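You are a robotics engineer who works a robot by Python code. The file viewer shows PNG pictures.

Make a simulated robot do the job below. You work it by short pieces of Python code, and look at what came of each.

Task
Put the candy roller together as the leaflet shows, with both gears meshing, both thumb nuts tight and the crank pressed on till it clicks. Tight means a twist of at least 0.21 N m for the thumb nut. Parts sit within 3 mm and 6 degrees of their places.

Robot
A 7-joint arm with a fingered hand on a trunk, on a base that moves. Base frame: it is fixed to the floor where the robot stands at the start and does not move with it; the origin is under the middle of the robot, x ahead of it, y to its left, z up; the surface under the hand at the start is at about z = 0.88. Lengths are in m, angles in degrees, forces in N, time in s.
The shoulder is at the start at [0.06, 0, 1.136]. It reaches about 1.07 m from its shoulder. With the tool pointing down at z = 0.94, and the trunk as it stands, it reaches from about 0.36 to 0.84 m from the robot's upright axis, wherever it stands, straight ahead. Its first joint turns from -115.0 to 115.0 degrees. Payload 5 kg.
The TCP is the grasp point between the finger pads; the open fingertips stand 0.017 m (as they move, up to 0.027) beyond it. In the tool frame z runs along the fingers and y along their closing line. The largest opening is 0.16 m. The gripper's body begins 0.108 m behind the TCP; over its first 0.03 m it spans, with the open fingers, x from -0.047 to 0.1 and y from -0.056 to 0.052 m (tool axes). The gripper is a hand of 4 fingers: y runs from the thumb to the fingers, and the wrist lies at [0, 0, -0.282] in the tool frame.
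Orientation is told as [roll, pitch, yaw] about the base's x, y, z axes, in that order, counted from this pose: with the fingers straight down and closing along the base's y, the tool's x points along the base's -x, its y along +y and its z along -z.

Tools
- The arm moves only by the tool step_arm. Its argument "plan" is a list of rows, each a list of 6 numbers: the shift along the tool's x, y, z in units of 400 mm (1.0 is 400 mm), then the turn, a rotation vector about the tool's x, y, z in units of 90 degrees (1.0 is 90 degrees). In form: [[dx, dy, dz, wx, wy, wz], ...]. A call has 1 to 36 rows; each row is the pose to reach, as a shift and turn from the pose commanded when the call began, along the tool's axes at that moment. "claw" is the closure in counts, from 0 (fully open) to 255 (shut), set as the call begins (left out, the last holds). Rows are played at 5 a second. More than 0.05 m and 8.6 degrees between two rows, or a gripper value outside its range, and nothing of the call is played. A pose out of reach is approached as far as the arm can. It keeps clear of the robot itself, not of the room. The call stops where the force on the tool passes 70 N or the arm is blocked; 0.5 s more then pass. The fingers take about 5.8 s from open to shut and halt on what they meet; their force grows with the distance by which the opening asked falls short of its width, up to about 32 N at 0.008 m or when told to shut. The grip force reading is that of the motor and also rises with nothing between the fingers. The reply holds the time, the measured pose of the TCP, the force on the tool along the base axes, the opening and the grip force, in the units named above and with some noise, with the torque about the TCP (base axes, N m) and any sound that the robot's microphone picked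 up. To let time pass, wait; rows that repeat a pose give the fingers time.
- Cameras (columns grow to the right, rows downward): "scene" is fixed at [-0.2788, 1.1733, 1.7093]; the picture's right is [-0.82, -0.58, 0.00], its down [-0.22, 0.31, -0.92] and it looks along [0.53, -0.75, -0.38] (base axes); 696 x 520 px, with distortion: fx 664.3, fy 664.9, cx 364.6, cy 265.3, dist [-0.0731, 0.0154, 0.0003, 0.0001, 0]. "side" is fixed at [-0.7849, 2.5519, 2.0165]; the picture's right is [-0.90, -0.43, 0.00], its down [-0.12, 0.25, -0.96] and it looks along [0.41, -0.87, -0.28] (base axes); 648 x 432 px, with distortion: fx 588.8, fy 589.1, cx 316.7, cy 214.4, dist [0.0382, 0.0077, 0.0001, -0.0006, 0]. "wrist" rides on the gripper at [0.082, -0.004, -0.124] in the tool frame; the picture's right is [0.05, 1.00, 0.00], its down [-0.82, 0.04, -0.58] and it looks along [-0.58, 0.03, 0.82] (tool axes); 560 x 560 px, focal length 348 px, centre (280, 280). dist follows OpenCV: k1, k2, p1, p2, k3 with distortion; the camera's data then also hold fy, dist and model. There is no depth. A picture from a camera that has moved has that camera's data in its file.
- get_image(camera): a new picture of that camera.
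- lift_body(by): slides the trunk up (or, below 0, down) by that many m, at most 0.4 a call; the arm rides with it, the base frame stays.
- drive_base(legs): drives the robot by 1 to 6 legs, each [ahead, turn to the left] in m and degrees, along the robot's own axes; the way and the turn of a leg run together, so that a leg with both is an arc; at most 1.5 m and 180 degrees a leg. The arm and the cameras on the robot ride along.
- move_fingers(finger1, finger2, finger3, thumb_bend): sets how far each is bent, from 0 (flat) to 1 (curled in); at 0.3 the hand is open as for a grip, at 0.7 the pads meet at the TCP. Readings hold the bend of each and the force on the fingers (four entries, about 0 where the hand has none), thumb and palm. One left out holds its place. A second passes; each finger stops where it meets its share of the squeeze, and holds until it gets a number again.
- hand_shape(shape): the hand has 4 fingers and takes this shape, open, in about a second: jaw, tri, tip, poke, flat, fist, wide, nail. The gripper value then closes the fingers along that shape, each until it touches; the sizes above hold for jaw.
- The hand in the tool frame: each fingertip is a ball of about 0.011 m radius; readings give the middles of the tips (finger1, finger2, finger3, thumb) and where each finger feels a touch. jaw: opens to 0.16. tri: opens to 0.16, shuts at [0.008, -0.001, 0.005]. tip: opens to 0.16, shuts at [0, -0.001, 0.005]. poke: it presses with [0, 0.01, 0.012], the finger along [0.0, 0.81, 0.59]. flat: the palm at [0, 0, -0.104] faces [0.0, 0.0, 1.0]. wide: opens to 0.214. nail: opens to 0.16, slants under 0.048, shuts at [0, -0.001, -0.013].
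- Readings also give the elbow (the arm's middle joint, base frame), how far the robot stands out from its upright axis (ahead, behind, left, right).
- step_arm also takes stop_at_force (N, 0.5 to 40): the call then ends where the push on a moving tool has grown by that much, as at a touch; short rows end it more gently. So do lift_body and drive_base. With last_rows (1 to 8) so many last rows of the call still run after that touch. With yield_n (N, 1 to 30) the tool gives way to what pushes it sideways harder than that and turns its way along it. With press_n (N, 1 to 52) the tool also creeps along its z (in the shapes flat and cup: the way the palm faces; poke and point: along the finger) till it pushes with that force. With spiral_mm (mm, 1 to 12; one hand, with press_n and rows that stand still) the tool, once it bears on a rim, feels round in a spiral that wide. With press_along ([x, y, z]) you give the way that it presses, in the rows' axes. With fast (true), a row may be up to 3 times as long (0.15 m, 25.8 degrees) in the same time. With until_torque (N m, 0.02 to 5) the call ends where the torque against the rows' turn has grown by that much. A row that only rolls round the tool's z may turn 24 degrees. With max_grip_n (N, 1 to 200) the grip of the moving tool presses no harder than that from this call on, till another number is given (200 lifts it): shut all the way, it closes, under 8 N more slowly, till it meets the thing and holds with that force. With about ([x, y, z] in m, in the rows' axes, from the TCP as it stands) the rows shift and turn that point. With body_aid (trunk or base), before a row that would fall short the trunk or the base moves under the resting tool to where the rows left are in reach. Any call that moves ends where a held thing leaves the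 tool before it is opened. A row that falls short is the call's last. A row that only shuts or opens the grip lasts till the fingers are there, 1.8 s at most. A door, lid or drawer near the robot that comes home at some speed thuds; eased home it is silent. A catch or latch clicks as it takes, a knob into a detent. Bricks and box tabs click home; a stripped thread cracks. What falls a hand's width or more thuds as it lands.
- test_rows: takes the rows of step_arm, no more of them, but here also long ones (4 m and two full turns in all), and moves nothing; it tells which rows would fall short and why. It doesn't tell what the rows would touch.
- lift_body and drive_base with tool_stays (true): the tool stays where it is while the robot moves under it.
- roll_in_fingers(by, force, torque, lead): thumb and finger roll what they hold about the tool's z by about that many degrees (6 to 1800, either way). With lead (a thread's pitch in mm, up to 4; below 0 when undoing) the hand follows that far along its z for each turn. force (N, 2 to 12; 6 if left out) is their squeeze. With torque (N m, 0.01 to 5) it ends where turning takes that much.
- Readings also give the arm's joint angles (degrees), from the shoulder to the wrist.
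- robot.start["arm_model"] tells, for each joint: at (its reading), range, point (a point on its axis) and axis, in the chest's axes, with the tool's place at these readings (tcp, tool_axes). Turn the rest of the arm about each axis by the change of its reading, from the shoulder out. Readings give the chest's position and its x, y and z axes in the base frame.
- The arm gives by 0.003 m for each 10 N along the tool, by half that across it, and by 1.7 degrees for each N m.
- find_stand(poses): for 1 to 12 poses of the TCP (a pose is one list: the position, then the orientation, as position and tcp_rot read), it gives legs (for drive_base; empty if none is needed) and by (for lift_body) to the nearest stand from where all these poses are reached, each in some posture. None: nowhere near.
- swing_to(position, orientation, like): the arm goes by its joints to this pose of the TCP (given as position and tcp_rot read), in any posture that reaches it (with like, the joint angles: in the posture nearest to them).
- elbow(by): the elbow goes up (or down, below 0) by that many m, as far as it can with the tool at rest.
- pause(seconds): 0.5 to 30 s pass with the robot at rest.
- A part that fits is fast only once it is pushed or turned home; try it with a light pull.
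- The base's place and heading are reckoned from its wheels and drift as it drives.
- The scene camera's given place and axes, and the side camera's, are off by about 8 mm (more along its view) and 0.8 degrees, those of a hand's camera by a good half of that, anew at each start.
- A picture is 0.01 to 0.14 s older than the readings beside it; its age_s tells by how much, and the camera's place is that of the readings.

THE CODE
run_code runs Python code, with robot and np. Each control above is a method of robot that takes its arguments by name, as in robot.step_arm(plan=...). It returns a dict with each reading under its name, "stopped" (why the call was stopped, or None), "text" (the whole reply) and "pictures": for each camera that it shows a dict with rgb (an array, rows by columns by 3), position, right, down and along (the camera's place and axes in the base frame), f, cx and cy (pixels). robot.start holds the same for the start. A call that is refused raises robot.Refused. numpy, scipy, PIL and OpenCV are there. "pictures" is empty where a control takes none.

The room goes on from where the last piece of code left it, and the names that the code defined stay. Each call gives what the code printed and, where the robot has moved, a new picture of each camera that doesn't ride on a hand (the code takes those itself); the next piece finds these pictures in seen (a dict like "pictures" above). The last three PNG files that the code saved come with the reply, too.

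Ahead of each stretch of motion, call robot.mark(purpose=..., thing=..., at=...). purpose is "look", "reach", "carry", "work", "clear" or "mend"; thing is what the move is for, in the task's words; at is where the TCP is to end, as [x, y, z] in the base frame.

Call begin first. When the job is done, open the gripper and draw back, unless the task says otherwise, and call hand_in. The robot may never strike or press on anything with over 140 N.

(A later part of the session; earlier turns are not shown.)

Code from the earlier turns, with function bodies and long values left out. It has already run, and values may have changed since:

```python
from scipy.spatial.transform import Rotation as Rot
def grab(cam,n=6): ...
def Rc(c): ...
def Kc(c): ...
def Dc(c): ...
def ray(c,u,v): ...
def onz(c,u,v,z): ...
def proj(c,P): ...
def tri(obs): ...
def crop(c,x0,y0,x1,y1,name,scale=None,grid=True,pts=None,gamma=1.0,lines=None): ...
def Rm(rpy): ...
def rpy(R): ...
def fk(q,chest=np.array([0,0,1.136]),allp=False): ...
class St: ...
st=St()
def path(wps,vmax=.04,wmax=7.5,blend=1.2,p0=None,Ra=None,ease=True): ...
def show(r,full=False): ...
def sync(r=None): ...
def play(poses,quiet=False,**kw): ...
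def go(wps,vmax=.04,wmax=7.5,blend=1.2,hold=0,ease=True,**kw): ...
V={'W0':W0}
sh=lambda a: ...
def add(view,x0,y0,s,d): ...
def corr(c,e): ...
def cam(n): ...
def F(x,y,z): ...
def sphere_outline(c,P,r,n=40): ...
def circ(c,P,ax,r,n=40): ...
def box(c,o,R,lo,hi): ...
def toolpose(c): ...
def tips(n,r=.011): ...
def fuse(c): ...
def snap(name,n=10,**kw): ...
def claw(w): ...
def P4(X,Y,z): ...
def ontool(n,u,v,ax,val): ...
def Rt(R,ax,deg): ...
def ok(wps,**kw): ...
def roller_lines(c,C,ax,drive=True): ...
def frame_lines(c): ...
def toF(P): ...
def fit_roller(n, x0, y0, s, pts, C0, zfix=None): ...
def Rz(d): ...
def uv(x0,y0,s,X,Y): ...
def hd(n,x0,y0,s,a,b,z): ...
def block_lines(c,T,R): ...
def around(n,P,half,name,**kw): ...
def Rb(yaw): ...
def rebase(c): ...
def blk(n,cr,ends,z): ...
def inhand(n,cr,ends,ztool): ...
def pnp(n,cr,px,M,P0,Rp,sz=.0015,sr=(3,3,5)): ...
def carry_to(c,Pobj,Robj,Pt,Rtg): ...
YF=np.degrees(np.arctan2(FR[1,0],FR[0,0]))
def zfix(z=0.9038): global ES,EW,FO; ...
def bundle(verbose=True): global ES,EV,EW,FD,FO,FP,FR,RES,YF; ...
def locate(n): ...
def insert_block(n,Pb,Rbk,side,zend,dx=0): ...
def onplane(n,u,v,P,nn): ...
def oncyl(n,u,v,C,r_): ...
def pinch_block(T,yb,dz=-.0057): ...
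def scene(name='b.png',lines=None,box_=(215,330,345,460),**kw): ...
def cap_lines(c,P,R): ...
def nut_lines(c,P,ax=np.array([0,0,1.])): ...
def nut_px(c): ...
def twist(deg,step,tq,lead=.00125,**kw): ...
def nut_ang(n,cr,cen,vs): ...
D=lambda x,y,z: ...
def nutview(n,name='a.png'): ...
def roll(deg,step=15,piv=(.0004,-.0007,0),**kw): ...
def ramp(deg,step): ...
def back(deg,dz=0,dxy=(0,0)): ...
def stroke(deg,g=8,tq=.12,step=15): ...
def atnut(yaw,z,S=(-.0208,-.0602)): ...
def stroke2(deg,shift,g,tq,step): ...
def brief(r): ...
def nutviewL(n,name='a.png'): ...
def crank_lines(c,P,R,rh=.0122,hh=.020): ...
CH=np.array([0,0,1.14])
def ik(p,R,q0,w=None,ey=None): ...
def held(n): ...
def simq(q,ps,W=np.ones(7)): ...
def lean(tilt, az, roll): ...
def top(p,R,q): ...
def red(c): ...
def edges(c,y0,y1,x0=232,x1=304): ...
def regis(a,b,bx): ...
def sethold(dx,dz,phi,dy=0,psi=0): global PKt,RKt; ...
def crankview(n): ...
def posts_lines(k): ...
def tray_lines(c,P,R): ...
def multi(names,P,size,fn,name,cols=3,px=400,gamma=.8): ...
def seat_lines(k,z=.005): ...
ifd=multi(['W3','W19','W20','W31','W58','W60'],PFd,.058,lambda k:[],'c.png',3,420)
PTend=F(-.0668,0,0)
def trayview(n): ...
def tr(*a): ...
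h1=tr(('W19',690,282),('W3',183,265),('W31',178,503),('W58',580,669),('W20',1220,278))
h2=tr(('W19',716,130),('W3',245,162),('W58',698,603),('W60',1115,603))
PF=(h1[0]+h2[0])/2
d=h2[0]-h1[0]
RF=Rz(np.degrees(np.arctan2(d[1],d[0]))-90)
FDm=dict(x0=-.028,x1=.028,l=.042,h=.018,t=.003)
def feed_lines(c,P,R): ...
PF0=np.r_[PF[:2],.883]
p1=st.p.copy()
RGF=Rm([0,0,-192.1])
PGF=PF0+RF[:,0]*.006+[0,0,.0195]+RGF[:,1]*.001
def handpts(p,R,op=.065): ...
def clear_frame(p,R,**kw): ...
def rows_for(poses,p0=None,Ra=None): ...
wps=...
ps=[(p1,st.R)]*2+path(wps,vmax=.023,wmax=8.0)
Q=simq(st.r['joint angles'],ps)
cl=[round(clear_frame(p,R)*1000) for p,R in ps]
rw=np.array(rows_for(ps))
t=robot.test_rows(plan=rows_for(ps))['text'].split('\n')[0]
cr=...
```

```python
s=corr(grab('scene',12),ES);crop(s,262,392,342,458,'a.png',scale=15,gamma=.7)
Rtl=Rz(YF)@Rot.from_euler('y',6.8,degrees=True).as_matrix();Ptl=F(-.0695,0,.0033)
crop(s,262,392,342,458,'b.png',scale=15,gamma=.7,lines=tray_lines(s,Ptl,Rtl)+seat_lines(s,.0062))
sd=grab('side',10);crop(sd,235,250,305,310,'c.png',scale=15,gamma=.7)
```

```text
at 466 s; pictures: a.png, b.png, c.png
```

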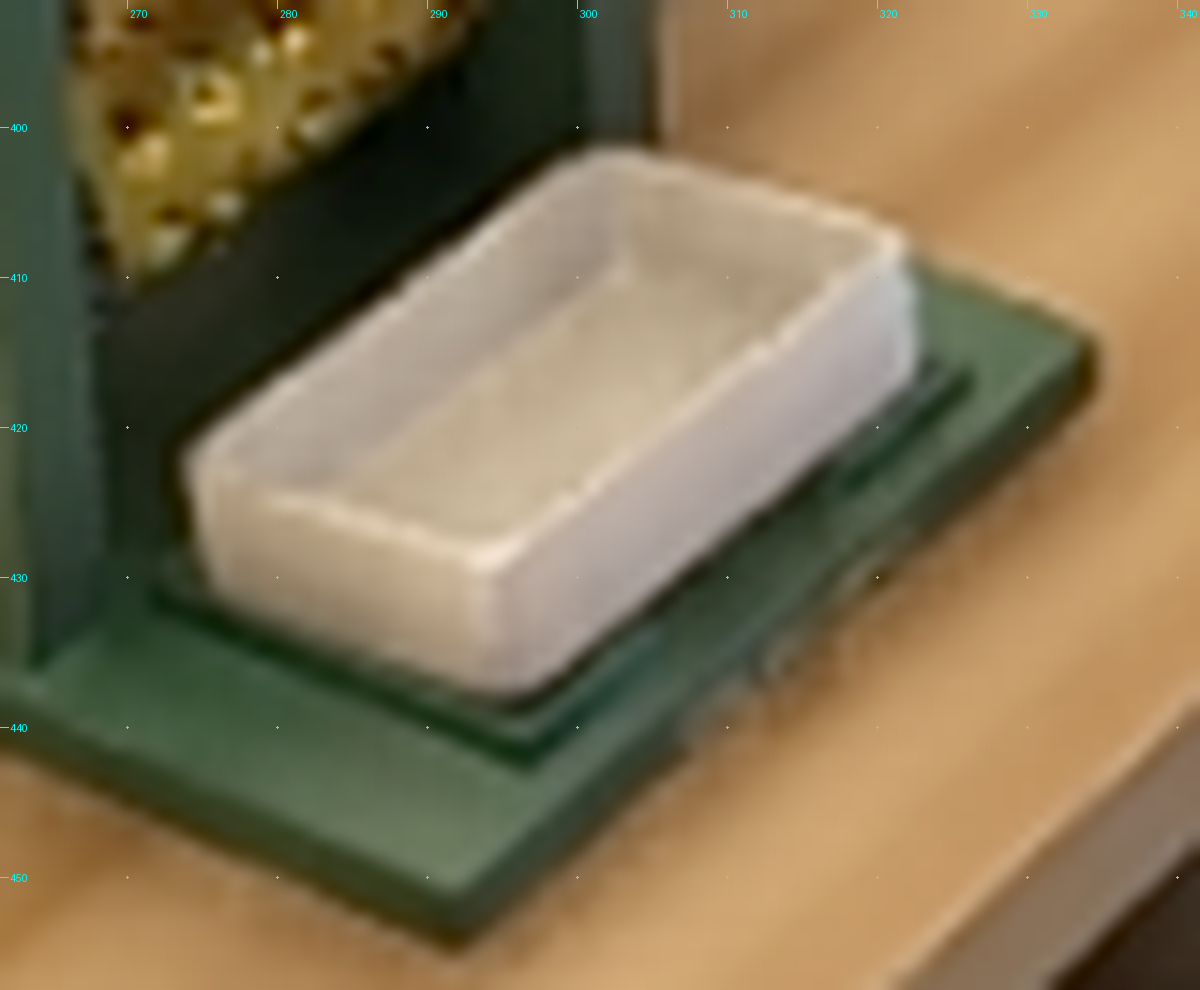

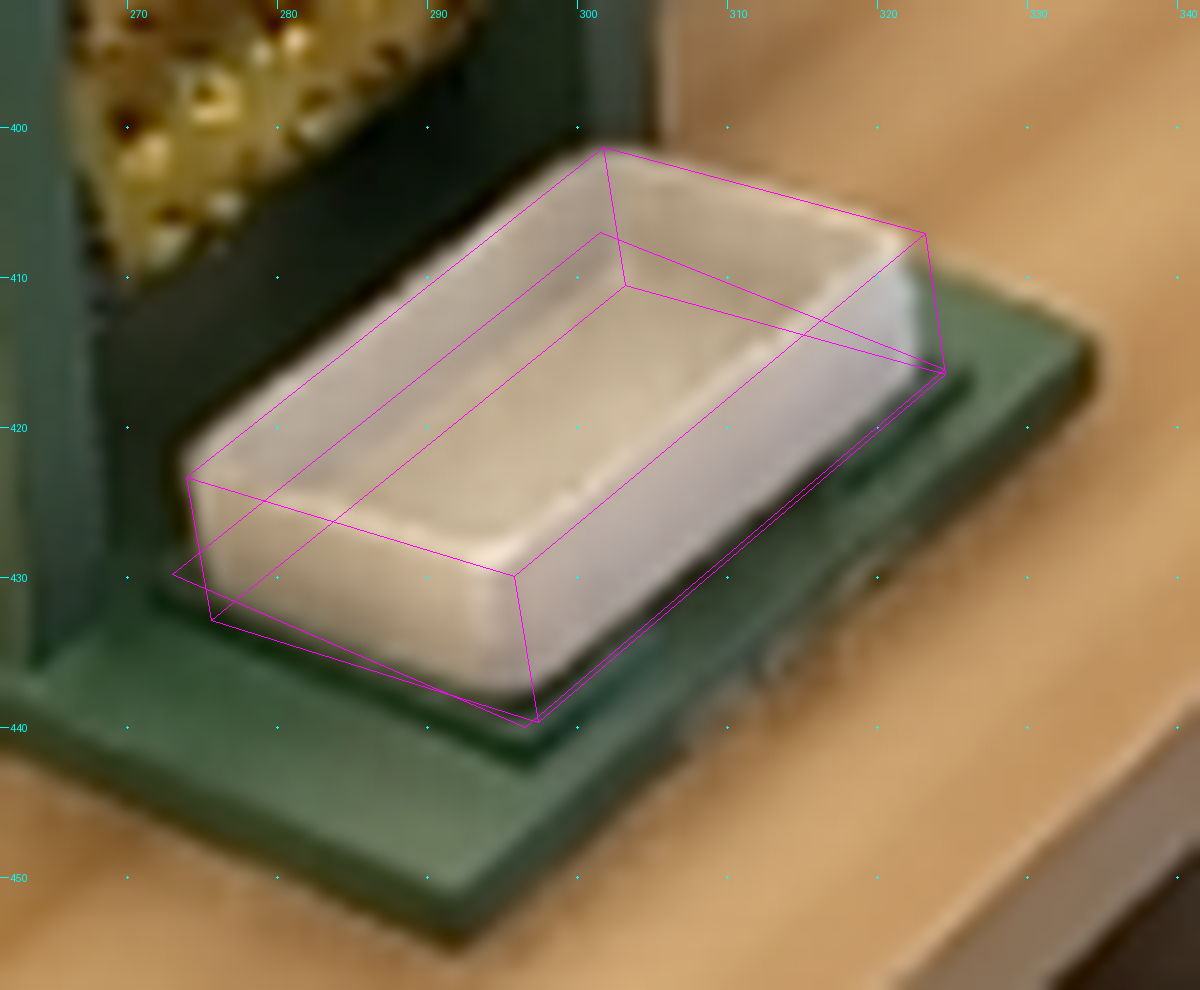

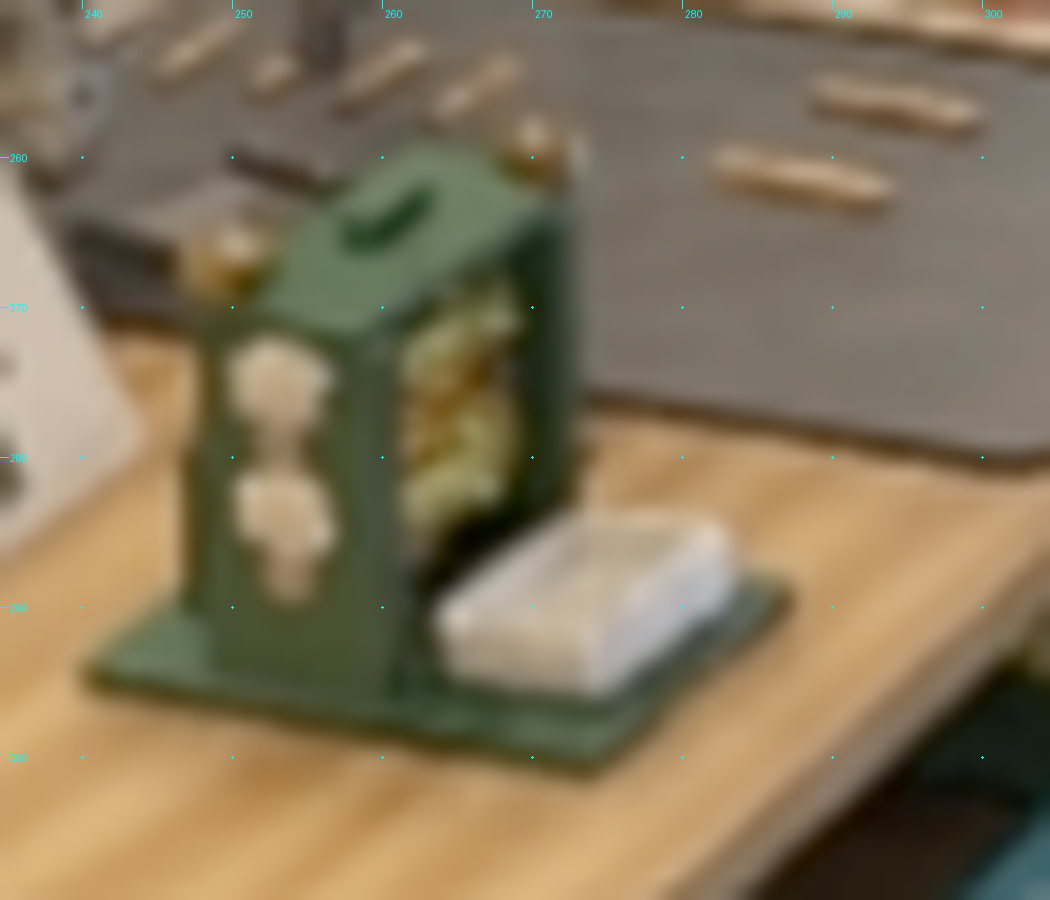

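```python
k=cam('W95');hs_=[onz(k,*uv(*cr,X,Y),.8855) for X,Y in[(365.5,498),(680.5,514)]];print(hs_)
PF0=np.r_[np.mean(hs_,0)[:2],.883];d=hs_[0]-hs_[1];yf=np.degrees(np.arctan2(d[1],d[0]))-90;print(yf);RF=Rz((yf-12.1)/2)
rebase(V['W95']);RGF=Rm([0,0,180+(yf-12.1)/2]);PGF=PF0+RF[:,0]*.006+[0,0,.0180]+RGF[:,1]*.001
robot.mark(purpose='reach',thing='feed plate',at=PGF.tolist())
r=go([(PGF,RGF)],vmax=.005,stop_at_force=2.5,claw=claw(.094),max_grip_n=16,quiet=True);brief(r)
c=snap('W96');print([RF.T@(c['tp']+c['tR']@np.array(t)-PF0) for t in r['fingertips']])
around('W96',PF0+[0,0,.01],150,'b.png',lines=feed_lines(cam('W96'),PF0,RF))
if abs(c['tp'][2]-PGF[2])<.0025:
    rebase(c);PFt=c['tR'].T@(PF0-st.p);RFt=c['tR'].T@RF
    r=robot.move_fingers(finger1=0,finger2=.7,finger3=0,thumb_bend=.7);st.r=r;brief(r);print(r['bend'],r['fingertips'],r['finger_force'])
    c=snap('W97');around('W97',PF0+[0,0,.01],150,'a.png',lines=feed_lines(cam('W97'),PF0,RF))
```

```text
[array([0.7722, 0.1043, 0.8855]), array([0.7626, 0.0612, 0.8855])]
-12.541106433050203
stopped in row 10: the force on the tool changed by as much as was asked; the commanded pose now lies on the row's line, as far along as the tool got 468.5 [ 0.2271 -0.2812  0.0111] [0.2, 0.0, 167.5] F [-0.3, 0.1, -0.5] T [-0.02, 0.02, -0.01] 0.0934 [0.0, 0.7, 0.1, 0.0, 0.1, 0.0] [None, [-0.002, 0.0603, 0.0185], None, None] {}
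fused [0.7727 0.0809 0.9026] [  0.2589   0.0971 167.5889] cmd [0.7727 0.081  0.9033] [  0.2   0.  167.5]
[array([ 0.0349, -0.1254,  0.0358]), array([ 0.0052, -0.0578,  0.0133]), array([-0.0245, -0.125 ,  0.034 ]), array([0.0058, 0.0598, 0.0147])]
b.png crop 115 113 4
None 469.5 [ 0.229  -0.2804  0.0115] [-0.5, 0.2, 168.2] F [0.0, 1.5, 2.8] T [0.14, -0.03, -0.01] 0.1623 [0.2, 5.7, 0.0, 0.0, 9.2, 0.0] [None, [0.0002, 0.0479, 0.0066], None, [-0.001, -0.0415, 0.0105]] {'mean force': [0.15, 0.68, 1.82]}
[0.0, 0.47, 0.01, 0.56] [[0.0302, 0.1272, -0.0165], [-0.0001, 0.0566, 0.0076], [-0.0298, 0.1244, -0.0139], [0.0003, -0.0463, 0.0051]] 7.6
fused [0.7736 0.0819 0.9035] [ -0.4466   0.1597 168.1382] cmd [0.7727 0.0809 0.9026] [  0.2589   0.0971 167.5889]
a.png crop 118 114 4
at 470 s; pictures: scene, side, b.png, w.png, a.png
```

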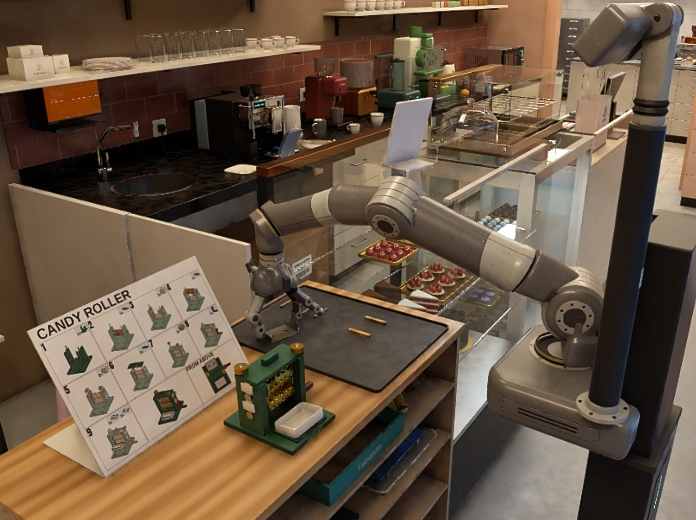

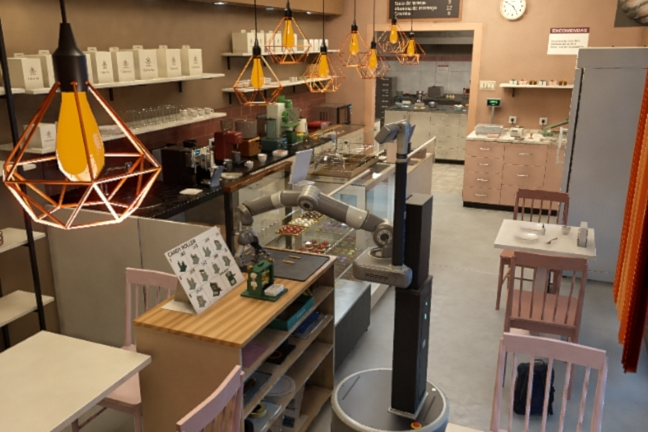

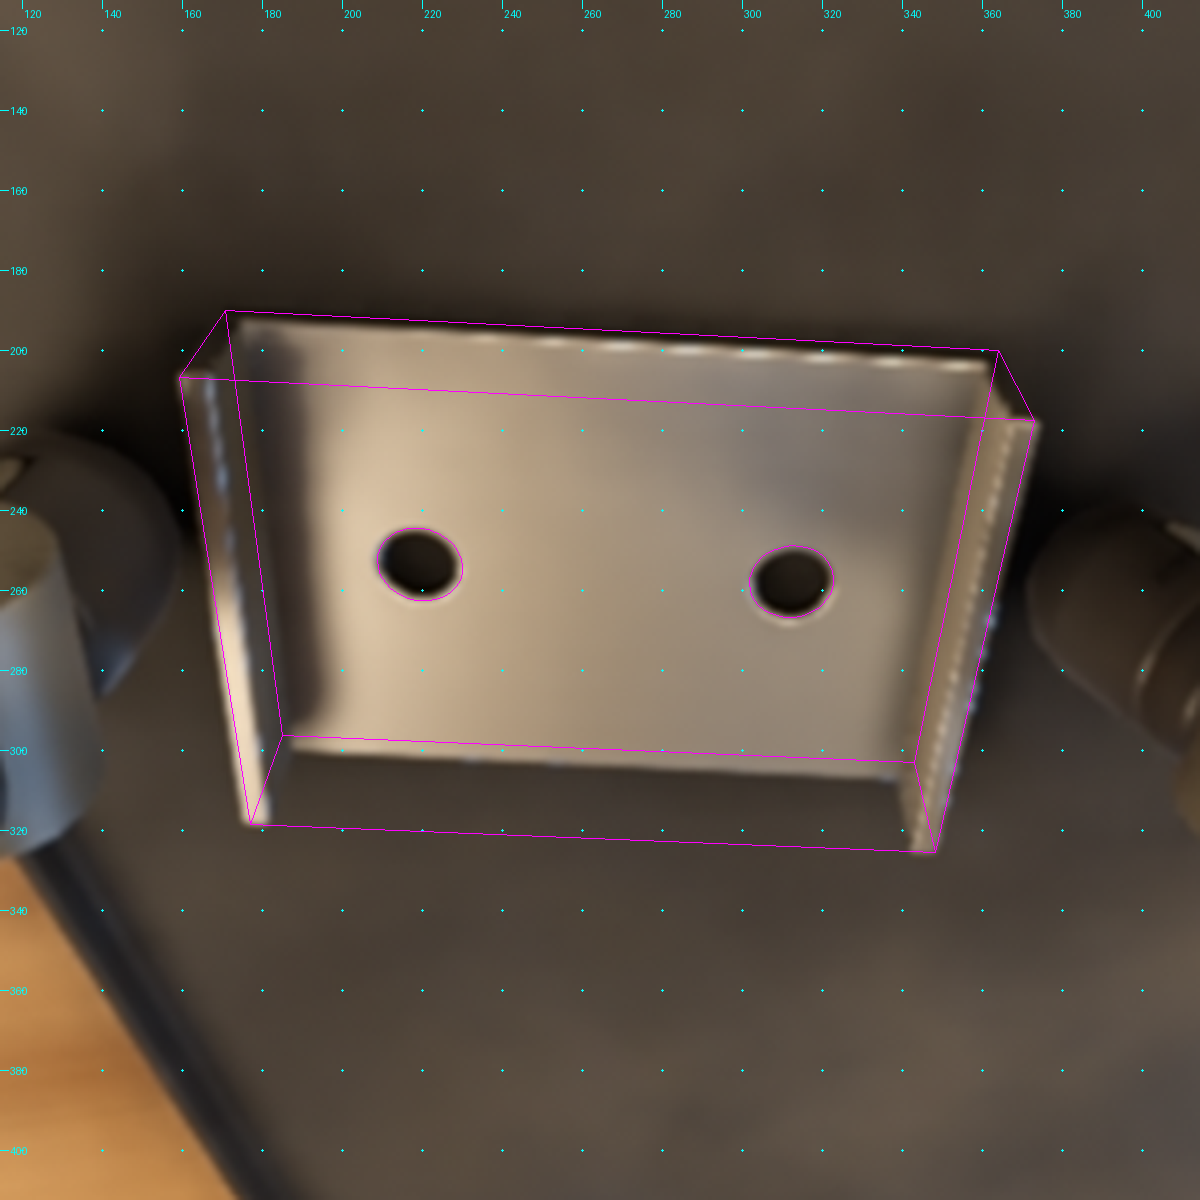

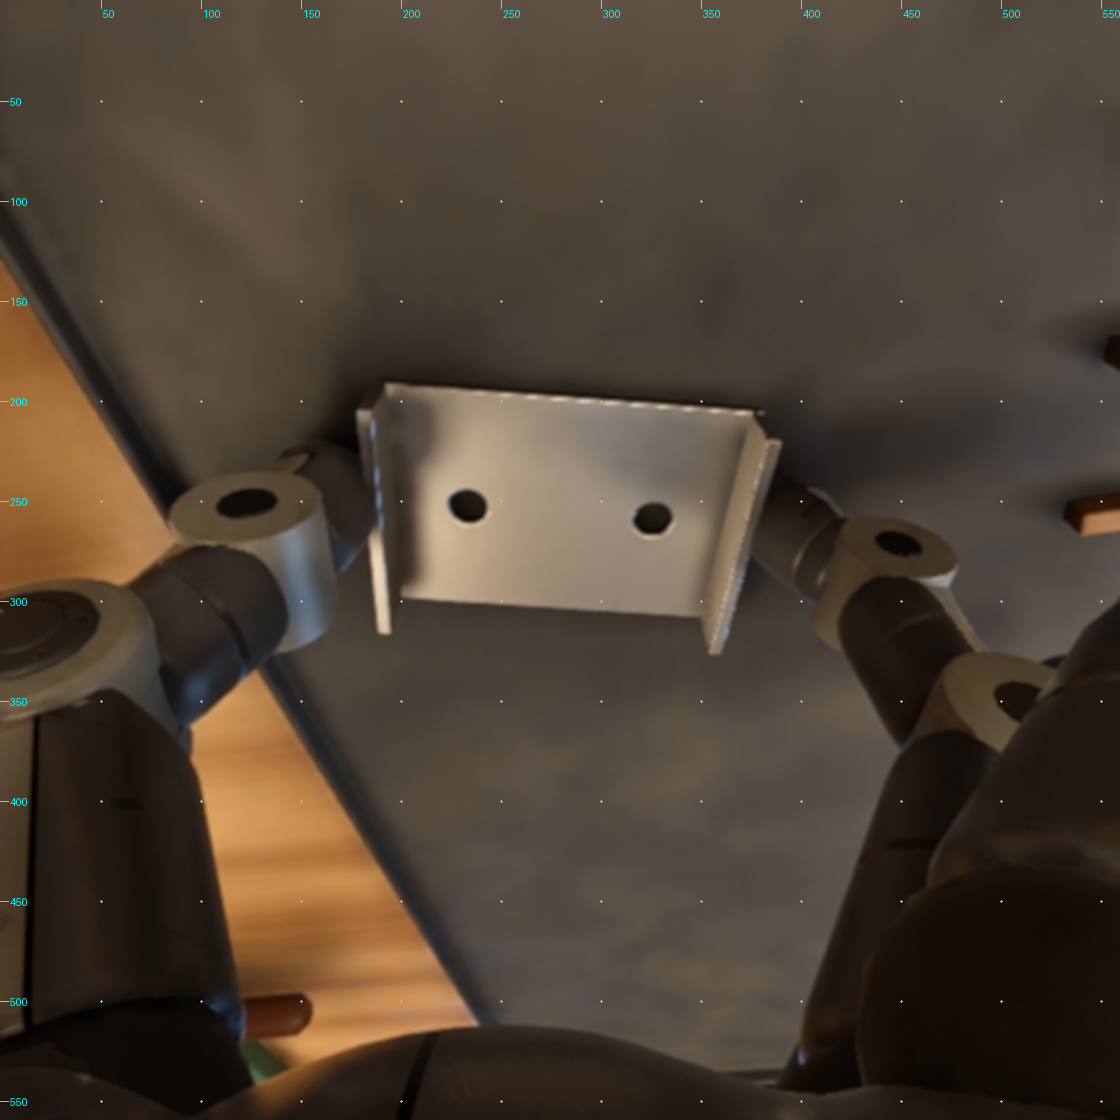

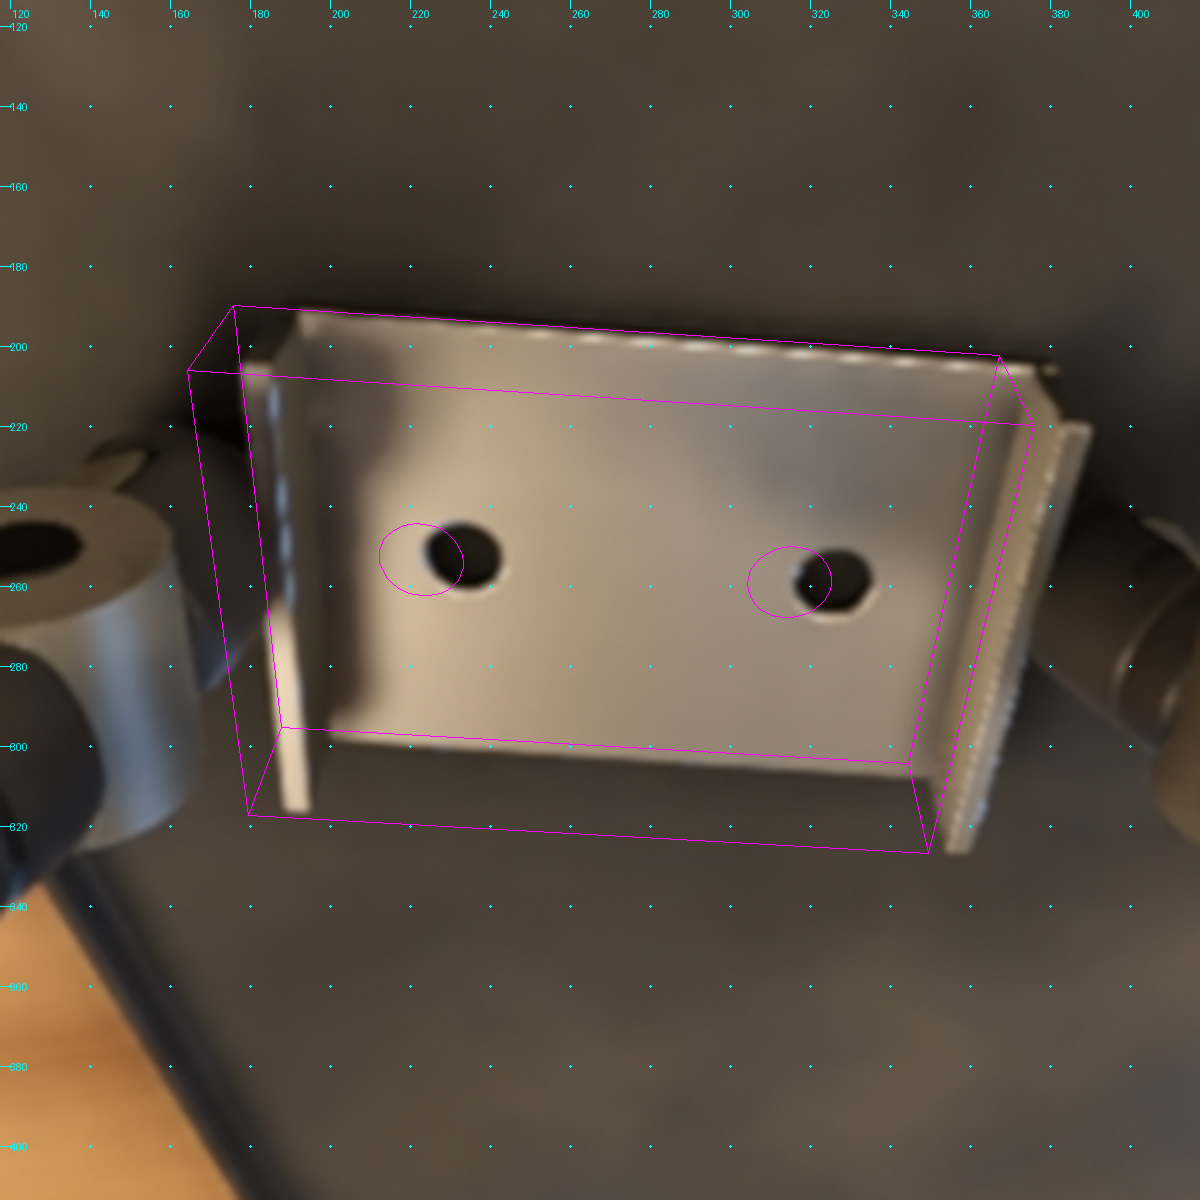

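```python
robot.mark(purpose='carry',thing='feed plate',at=F(.062,.007,.074).tolist())
r=go([(st.p+[0,0,.03],st.R)],vmax=.006,quiet=True);brief(r);print(r['bend'],r['fingertips'],r['finger_force'])
c=snap('W98')
PFt=PFt+np.array([0,.0068,0])
def heldF(n): c=V[n];return c['tp']+c['tR']@PFt,c['tR']@RFt
cr=(150,170,5);crop(c,150,170,410,350,'a.png',scale=5,lines=feed_lines(cam('W98'),*heldF('W98')))
s=scene('c.png',box_=(235,285,335,360),lines=lambda s:feed_lines(s,*heldF('W98')))
```

```text
None 471.4 [ 0.2293 -0.2814  0.0397] [-0.3, 0.2, 168.2] F [-0.3, -0.2, -0.7] T [0.02, 0.01, 0.02] 0.1619 [0.0, 6.4, 0.0, 0.0, 6.4, 0.1] [None, [0.0005, 0.0491, 0.0069], None, [0.0005, -0.0349, 0.0076]] {}
[0.0, 0.47, 0.01, 0.57] [[0.0302, 0.1272, -0.0165], [-0.0006, 0.0572, 0.0075], [-0.0295, 0.1244, -0.0147], [0.0, -0.0463, 0.007]] 6.3
fused [0.7736 0.0811 0.9325] [ -0.1484   0.2024 168.1663] cmd [0.7727 0.0809 0.9326] [  0.2589   0.0971 167.5889]
at 471 s; pictures: scene, side, w.png, a.png, c.png
```

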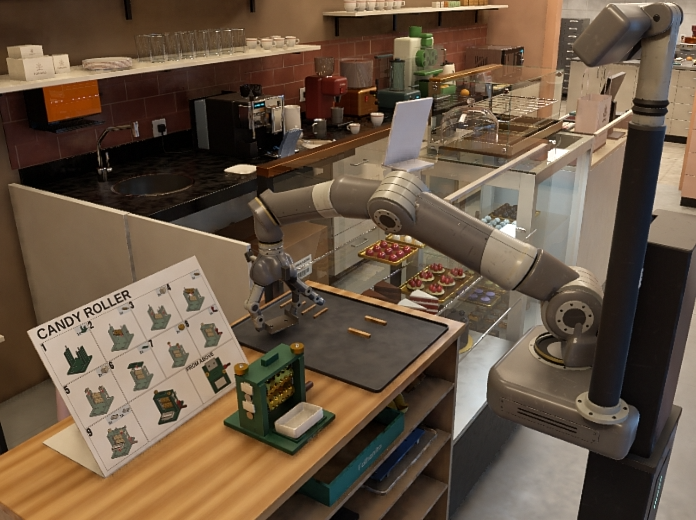

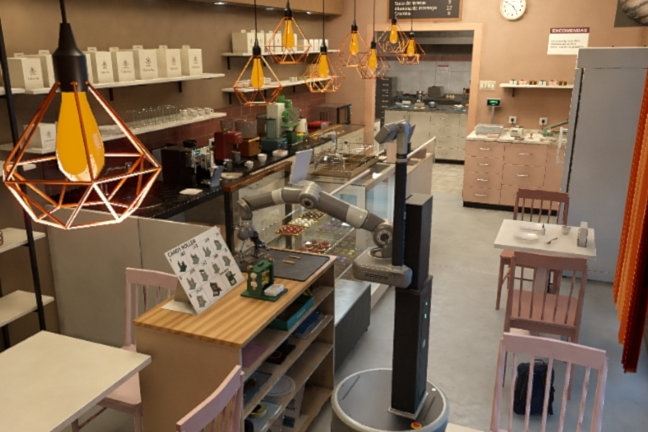

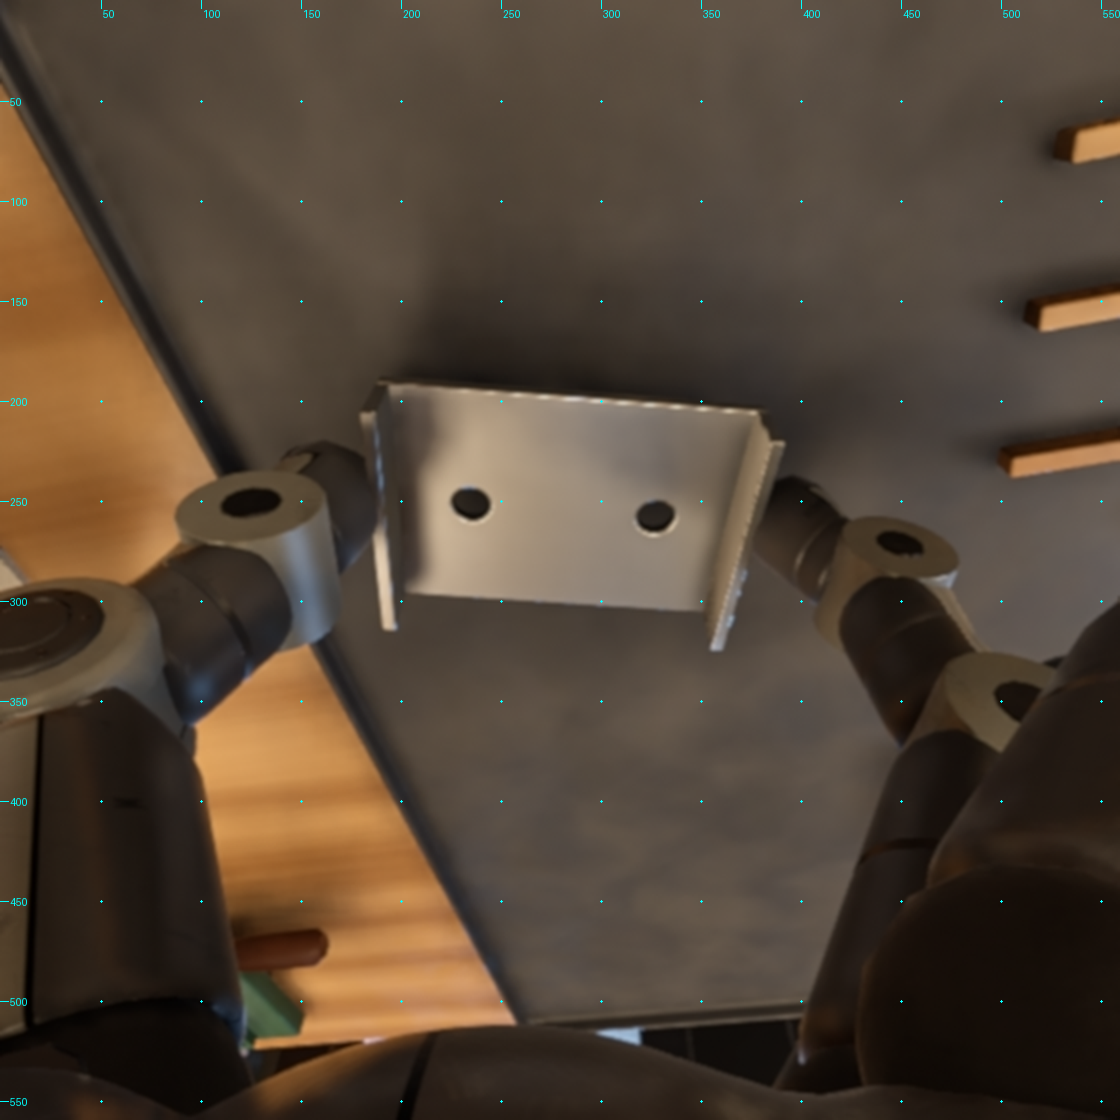

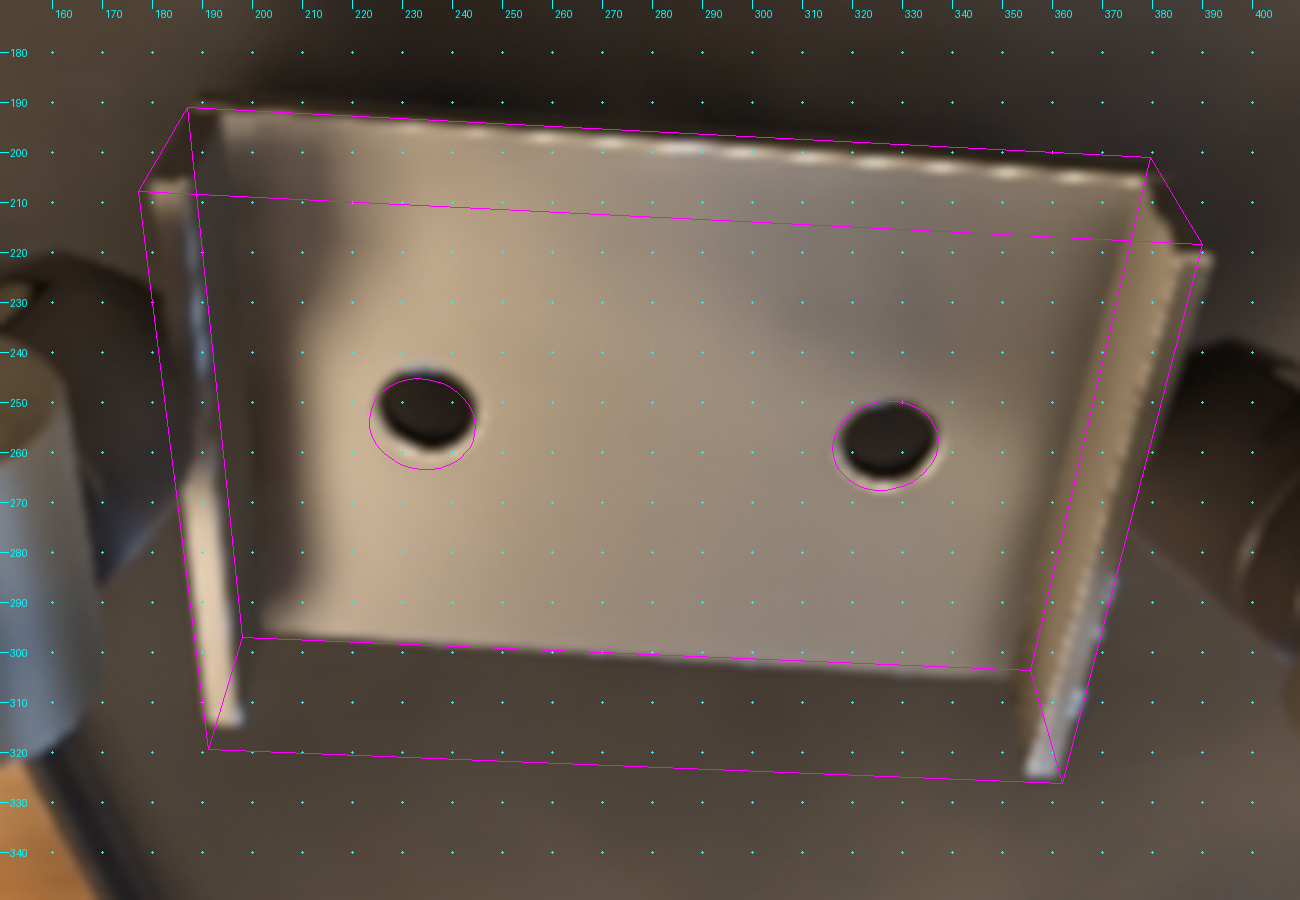

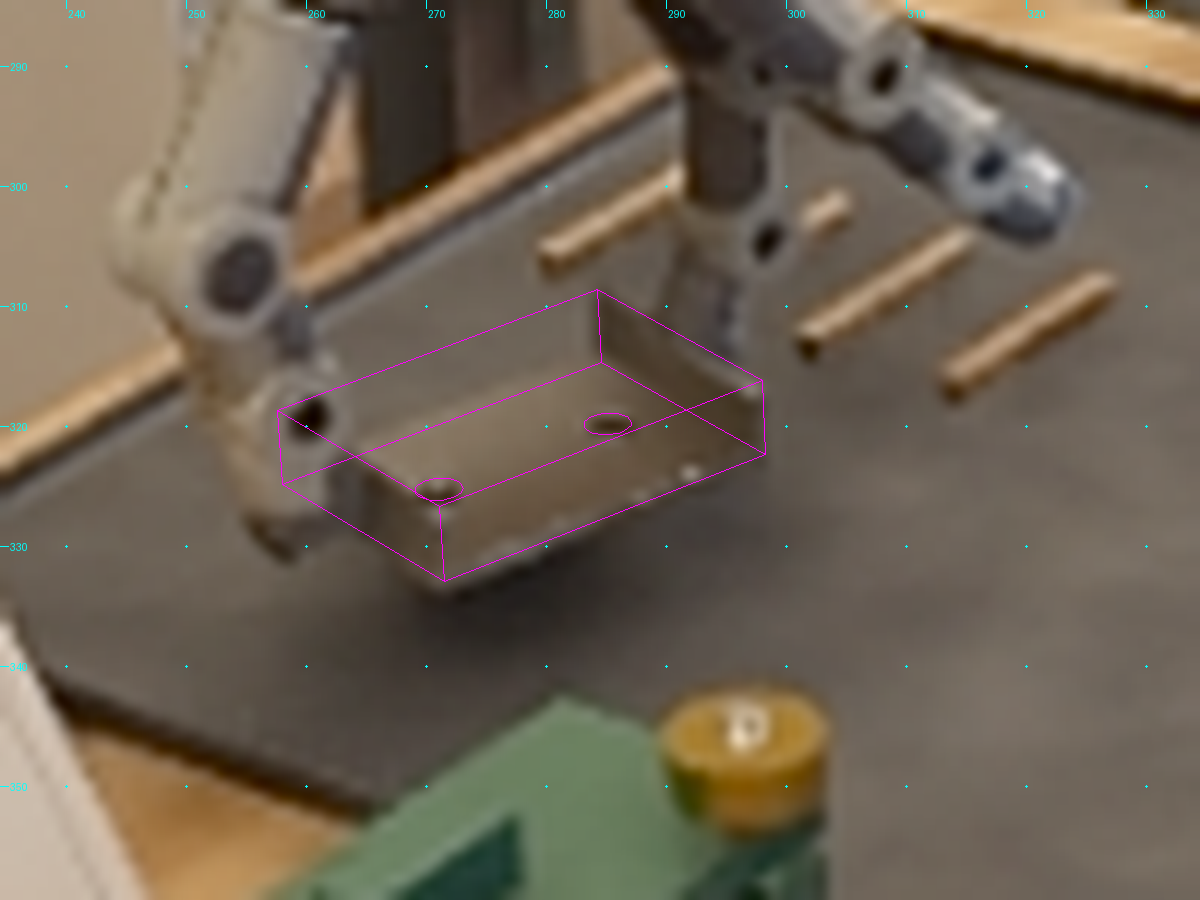

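```python
MF=[(0,.022,.0022),(0,-.022,.0022),(.029,.042,.0175),(.029,-.042,.0175),(-.029,.042,.0175),(-.029,-.042,.0175)]
def fitF(n,px):
    global PFt,RFt
    P,R=pnp(n,(150,170,5),px,MF,*heldF(n),sz=.001,sr=(2,4,3));c=V[n];PFt=c['tR'].T@(P-c['tp']);RFt=c['tR'].T@R;return P,R
fitF('W98',[(428,411),(889,441),(149,181),(1213,254),(213,724),(1056,777)])
def atF(x,y,z,tilt=6.5):
    Rp=Rz(YF)@Rot.from_euler('y',tilt,degrees=True).as_matrix();R=Rp@RFt.T;return F(x,y,z)-R@PFt,R
for tl in(0,4,6.5,9): print(tl,rpy(atF(.0559,0,.054,tl)[1]).round(1),[round(clear_frame(*atF(.0559,0,z,tl),op=.052)*1000) for z in(.08,.068,.06,.054)])
rebase(V['W98'])
wps=[([.70,.12,.995],[0,-4,176]),atF(.092,-.10,.092),atF(.082,0,.088),atF(.0559,0,.080)]
pp=path(wps,vmax=.018)
A_,B_,C_=np.array([.71,.23,.88]),np.array([.67,.66,.88]),np.array([.86,.24,1.15]);nl=np.cross(B_-A_,C_-A_);nl/=-np.linalg.norm(nl)*np.sign(nl[0])
lf=min((p+R@np.array(x)-A_)@nl for p,R in pp for x in[(.105,-.03,-.11),(.105,.03,-.11),(.043,.125,-.005),(.025,-.05,.02)] if (p+R@np.array(x))[1]>.19)
cl=[round(clear_frame(p,R,op=.052)*1000) for p,R in pp];print(cl,'leaflet',lf)
print([toF(p+R@PFt).round(3) for p,R in pp[-9:]]);print(fk(simq(st.r['joint angles'],pp)[-1],CH,True)[2][3])
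def feedview(n):
    c=snap(n);k=cam(n);P,R=heldF(n);print('plate',toF(P),Rot.from_matrix(Rz(YF).T@R).as_rotvec(degrees=True))
    crop(c,0,0,560,560,'w.png',scale=2,lines=frame_lines(k),gamma=.8)
    crop(c,150,170,410,350,'a.png',scale=5,lines=feed_lines(k,P,R)+frame_lines(k))
    scene('c.png',box_=(195,320,305,420));return c
if min(cl)>=5 and lf>.02 and ok(wps):
    r=play(pp,quiet=True);brief(r);c=feedview('W99')
```

```text
pnp rms 0.45 d [ 0.1 -0.6 -1.4] rot [-0.7 -1.6 -0.9] frame [ 0.2212 -0.2861  0.0193] tool [-0.0054  0.0066  0.021 ]
0 [  -0.4   -1.5 -176.7] [14, 11, 7, 3]
4 [  -0.5   -5.5 -176.7] [16, 13, 8, 6]
6.5 [  -0.5   -8.  -176.7] [18, 14, 10, 8]
9 [  -0.6  -10.5 -176.7] [19, 16, 12, 10]
[233, 219, 204, 190, 176, 162, 148, 133, 119, 106, 95, 85, 75, 67, 60, 55, 52, 50, 48, 47, 43, 34, 23, 18] leaflet 0.03590225238433447
[array([ 0.093, -0.097,  0.092]), array([ 0.09 , -0.08 ,  0.091]), array([ 0.088, -0.063,  0.091]), array([ 0.087, -0.046,  0.09 ]), array([ 0.085, -0.029,  0.089]), array([ 0.082, -0.012,  0.088]), array([ 0.075, -0.002,  0.086]), array([ 0.061, -0.   ,  0.082]), array([ 0.056, -0.   ,  0.08 ])]
[0.2809 0.2215 1.3709]
every row is in reach
None 476.6 [0.0646 0.0065 0.0991] [-0.6, -8.3, -177.1] F [-0.5, -0.5, -2.0] T [0.05, 0.01, 0.01] 0.1618 [0.0, 6.5, 0.0, 0.0, 6.4, 0.0] [None, [-0.0001, 0.0489, 0.0069], None, [0.0003, -0.0353, 0.0062]] {}
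fused [0.598  0.3614 0.9919] [  -0.6104   -8.2824 -177.133 ] cmd [0.5975 0.3615 0.9923] [  -0.5325   -8.0281 -176.7113]
plate [ 0.0563 -0.      0.0796] [ 0.0987  6.7551 -0.428 ]
at 477 s; pictures: scene, side, w.png, a.png, c.png
```

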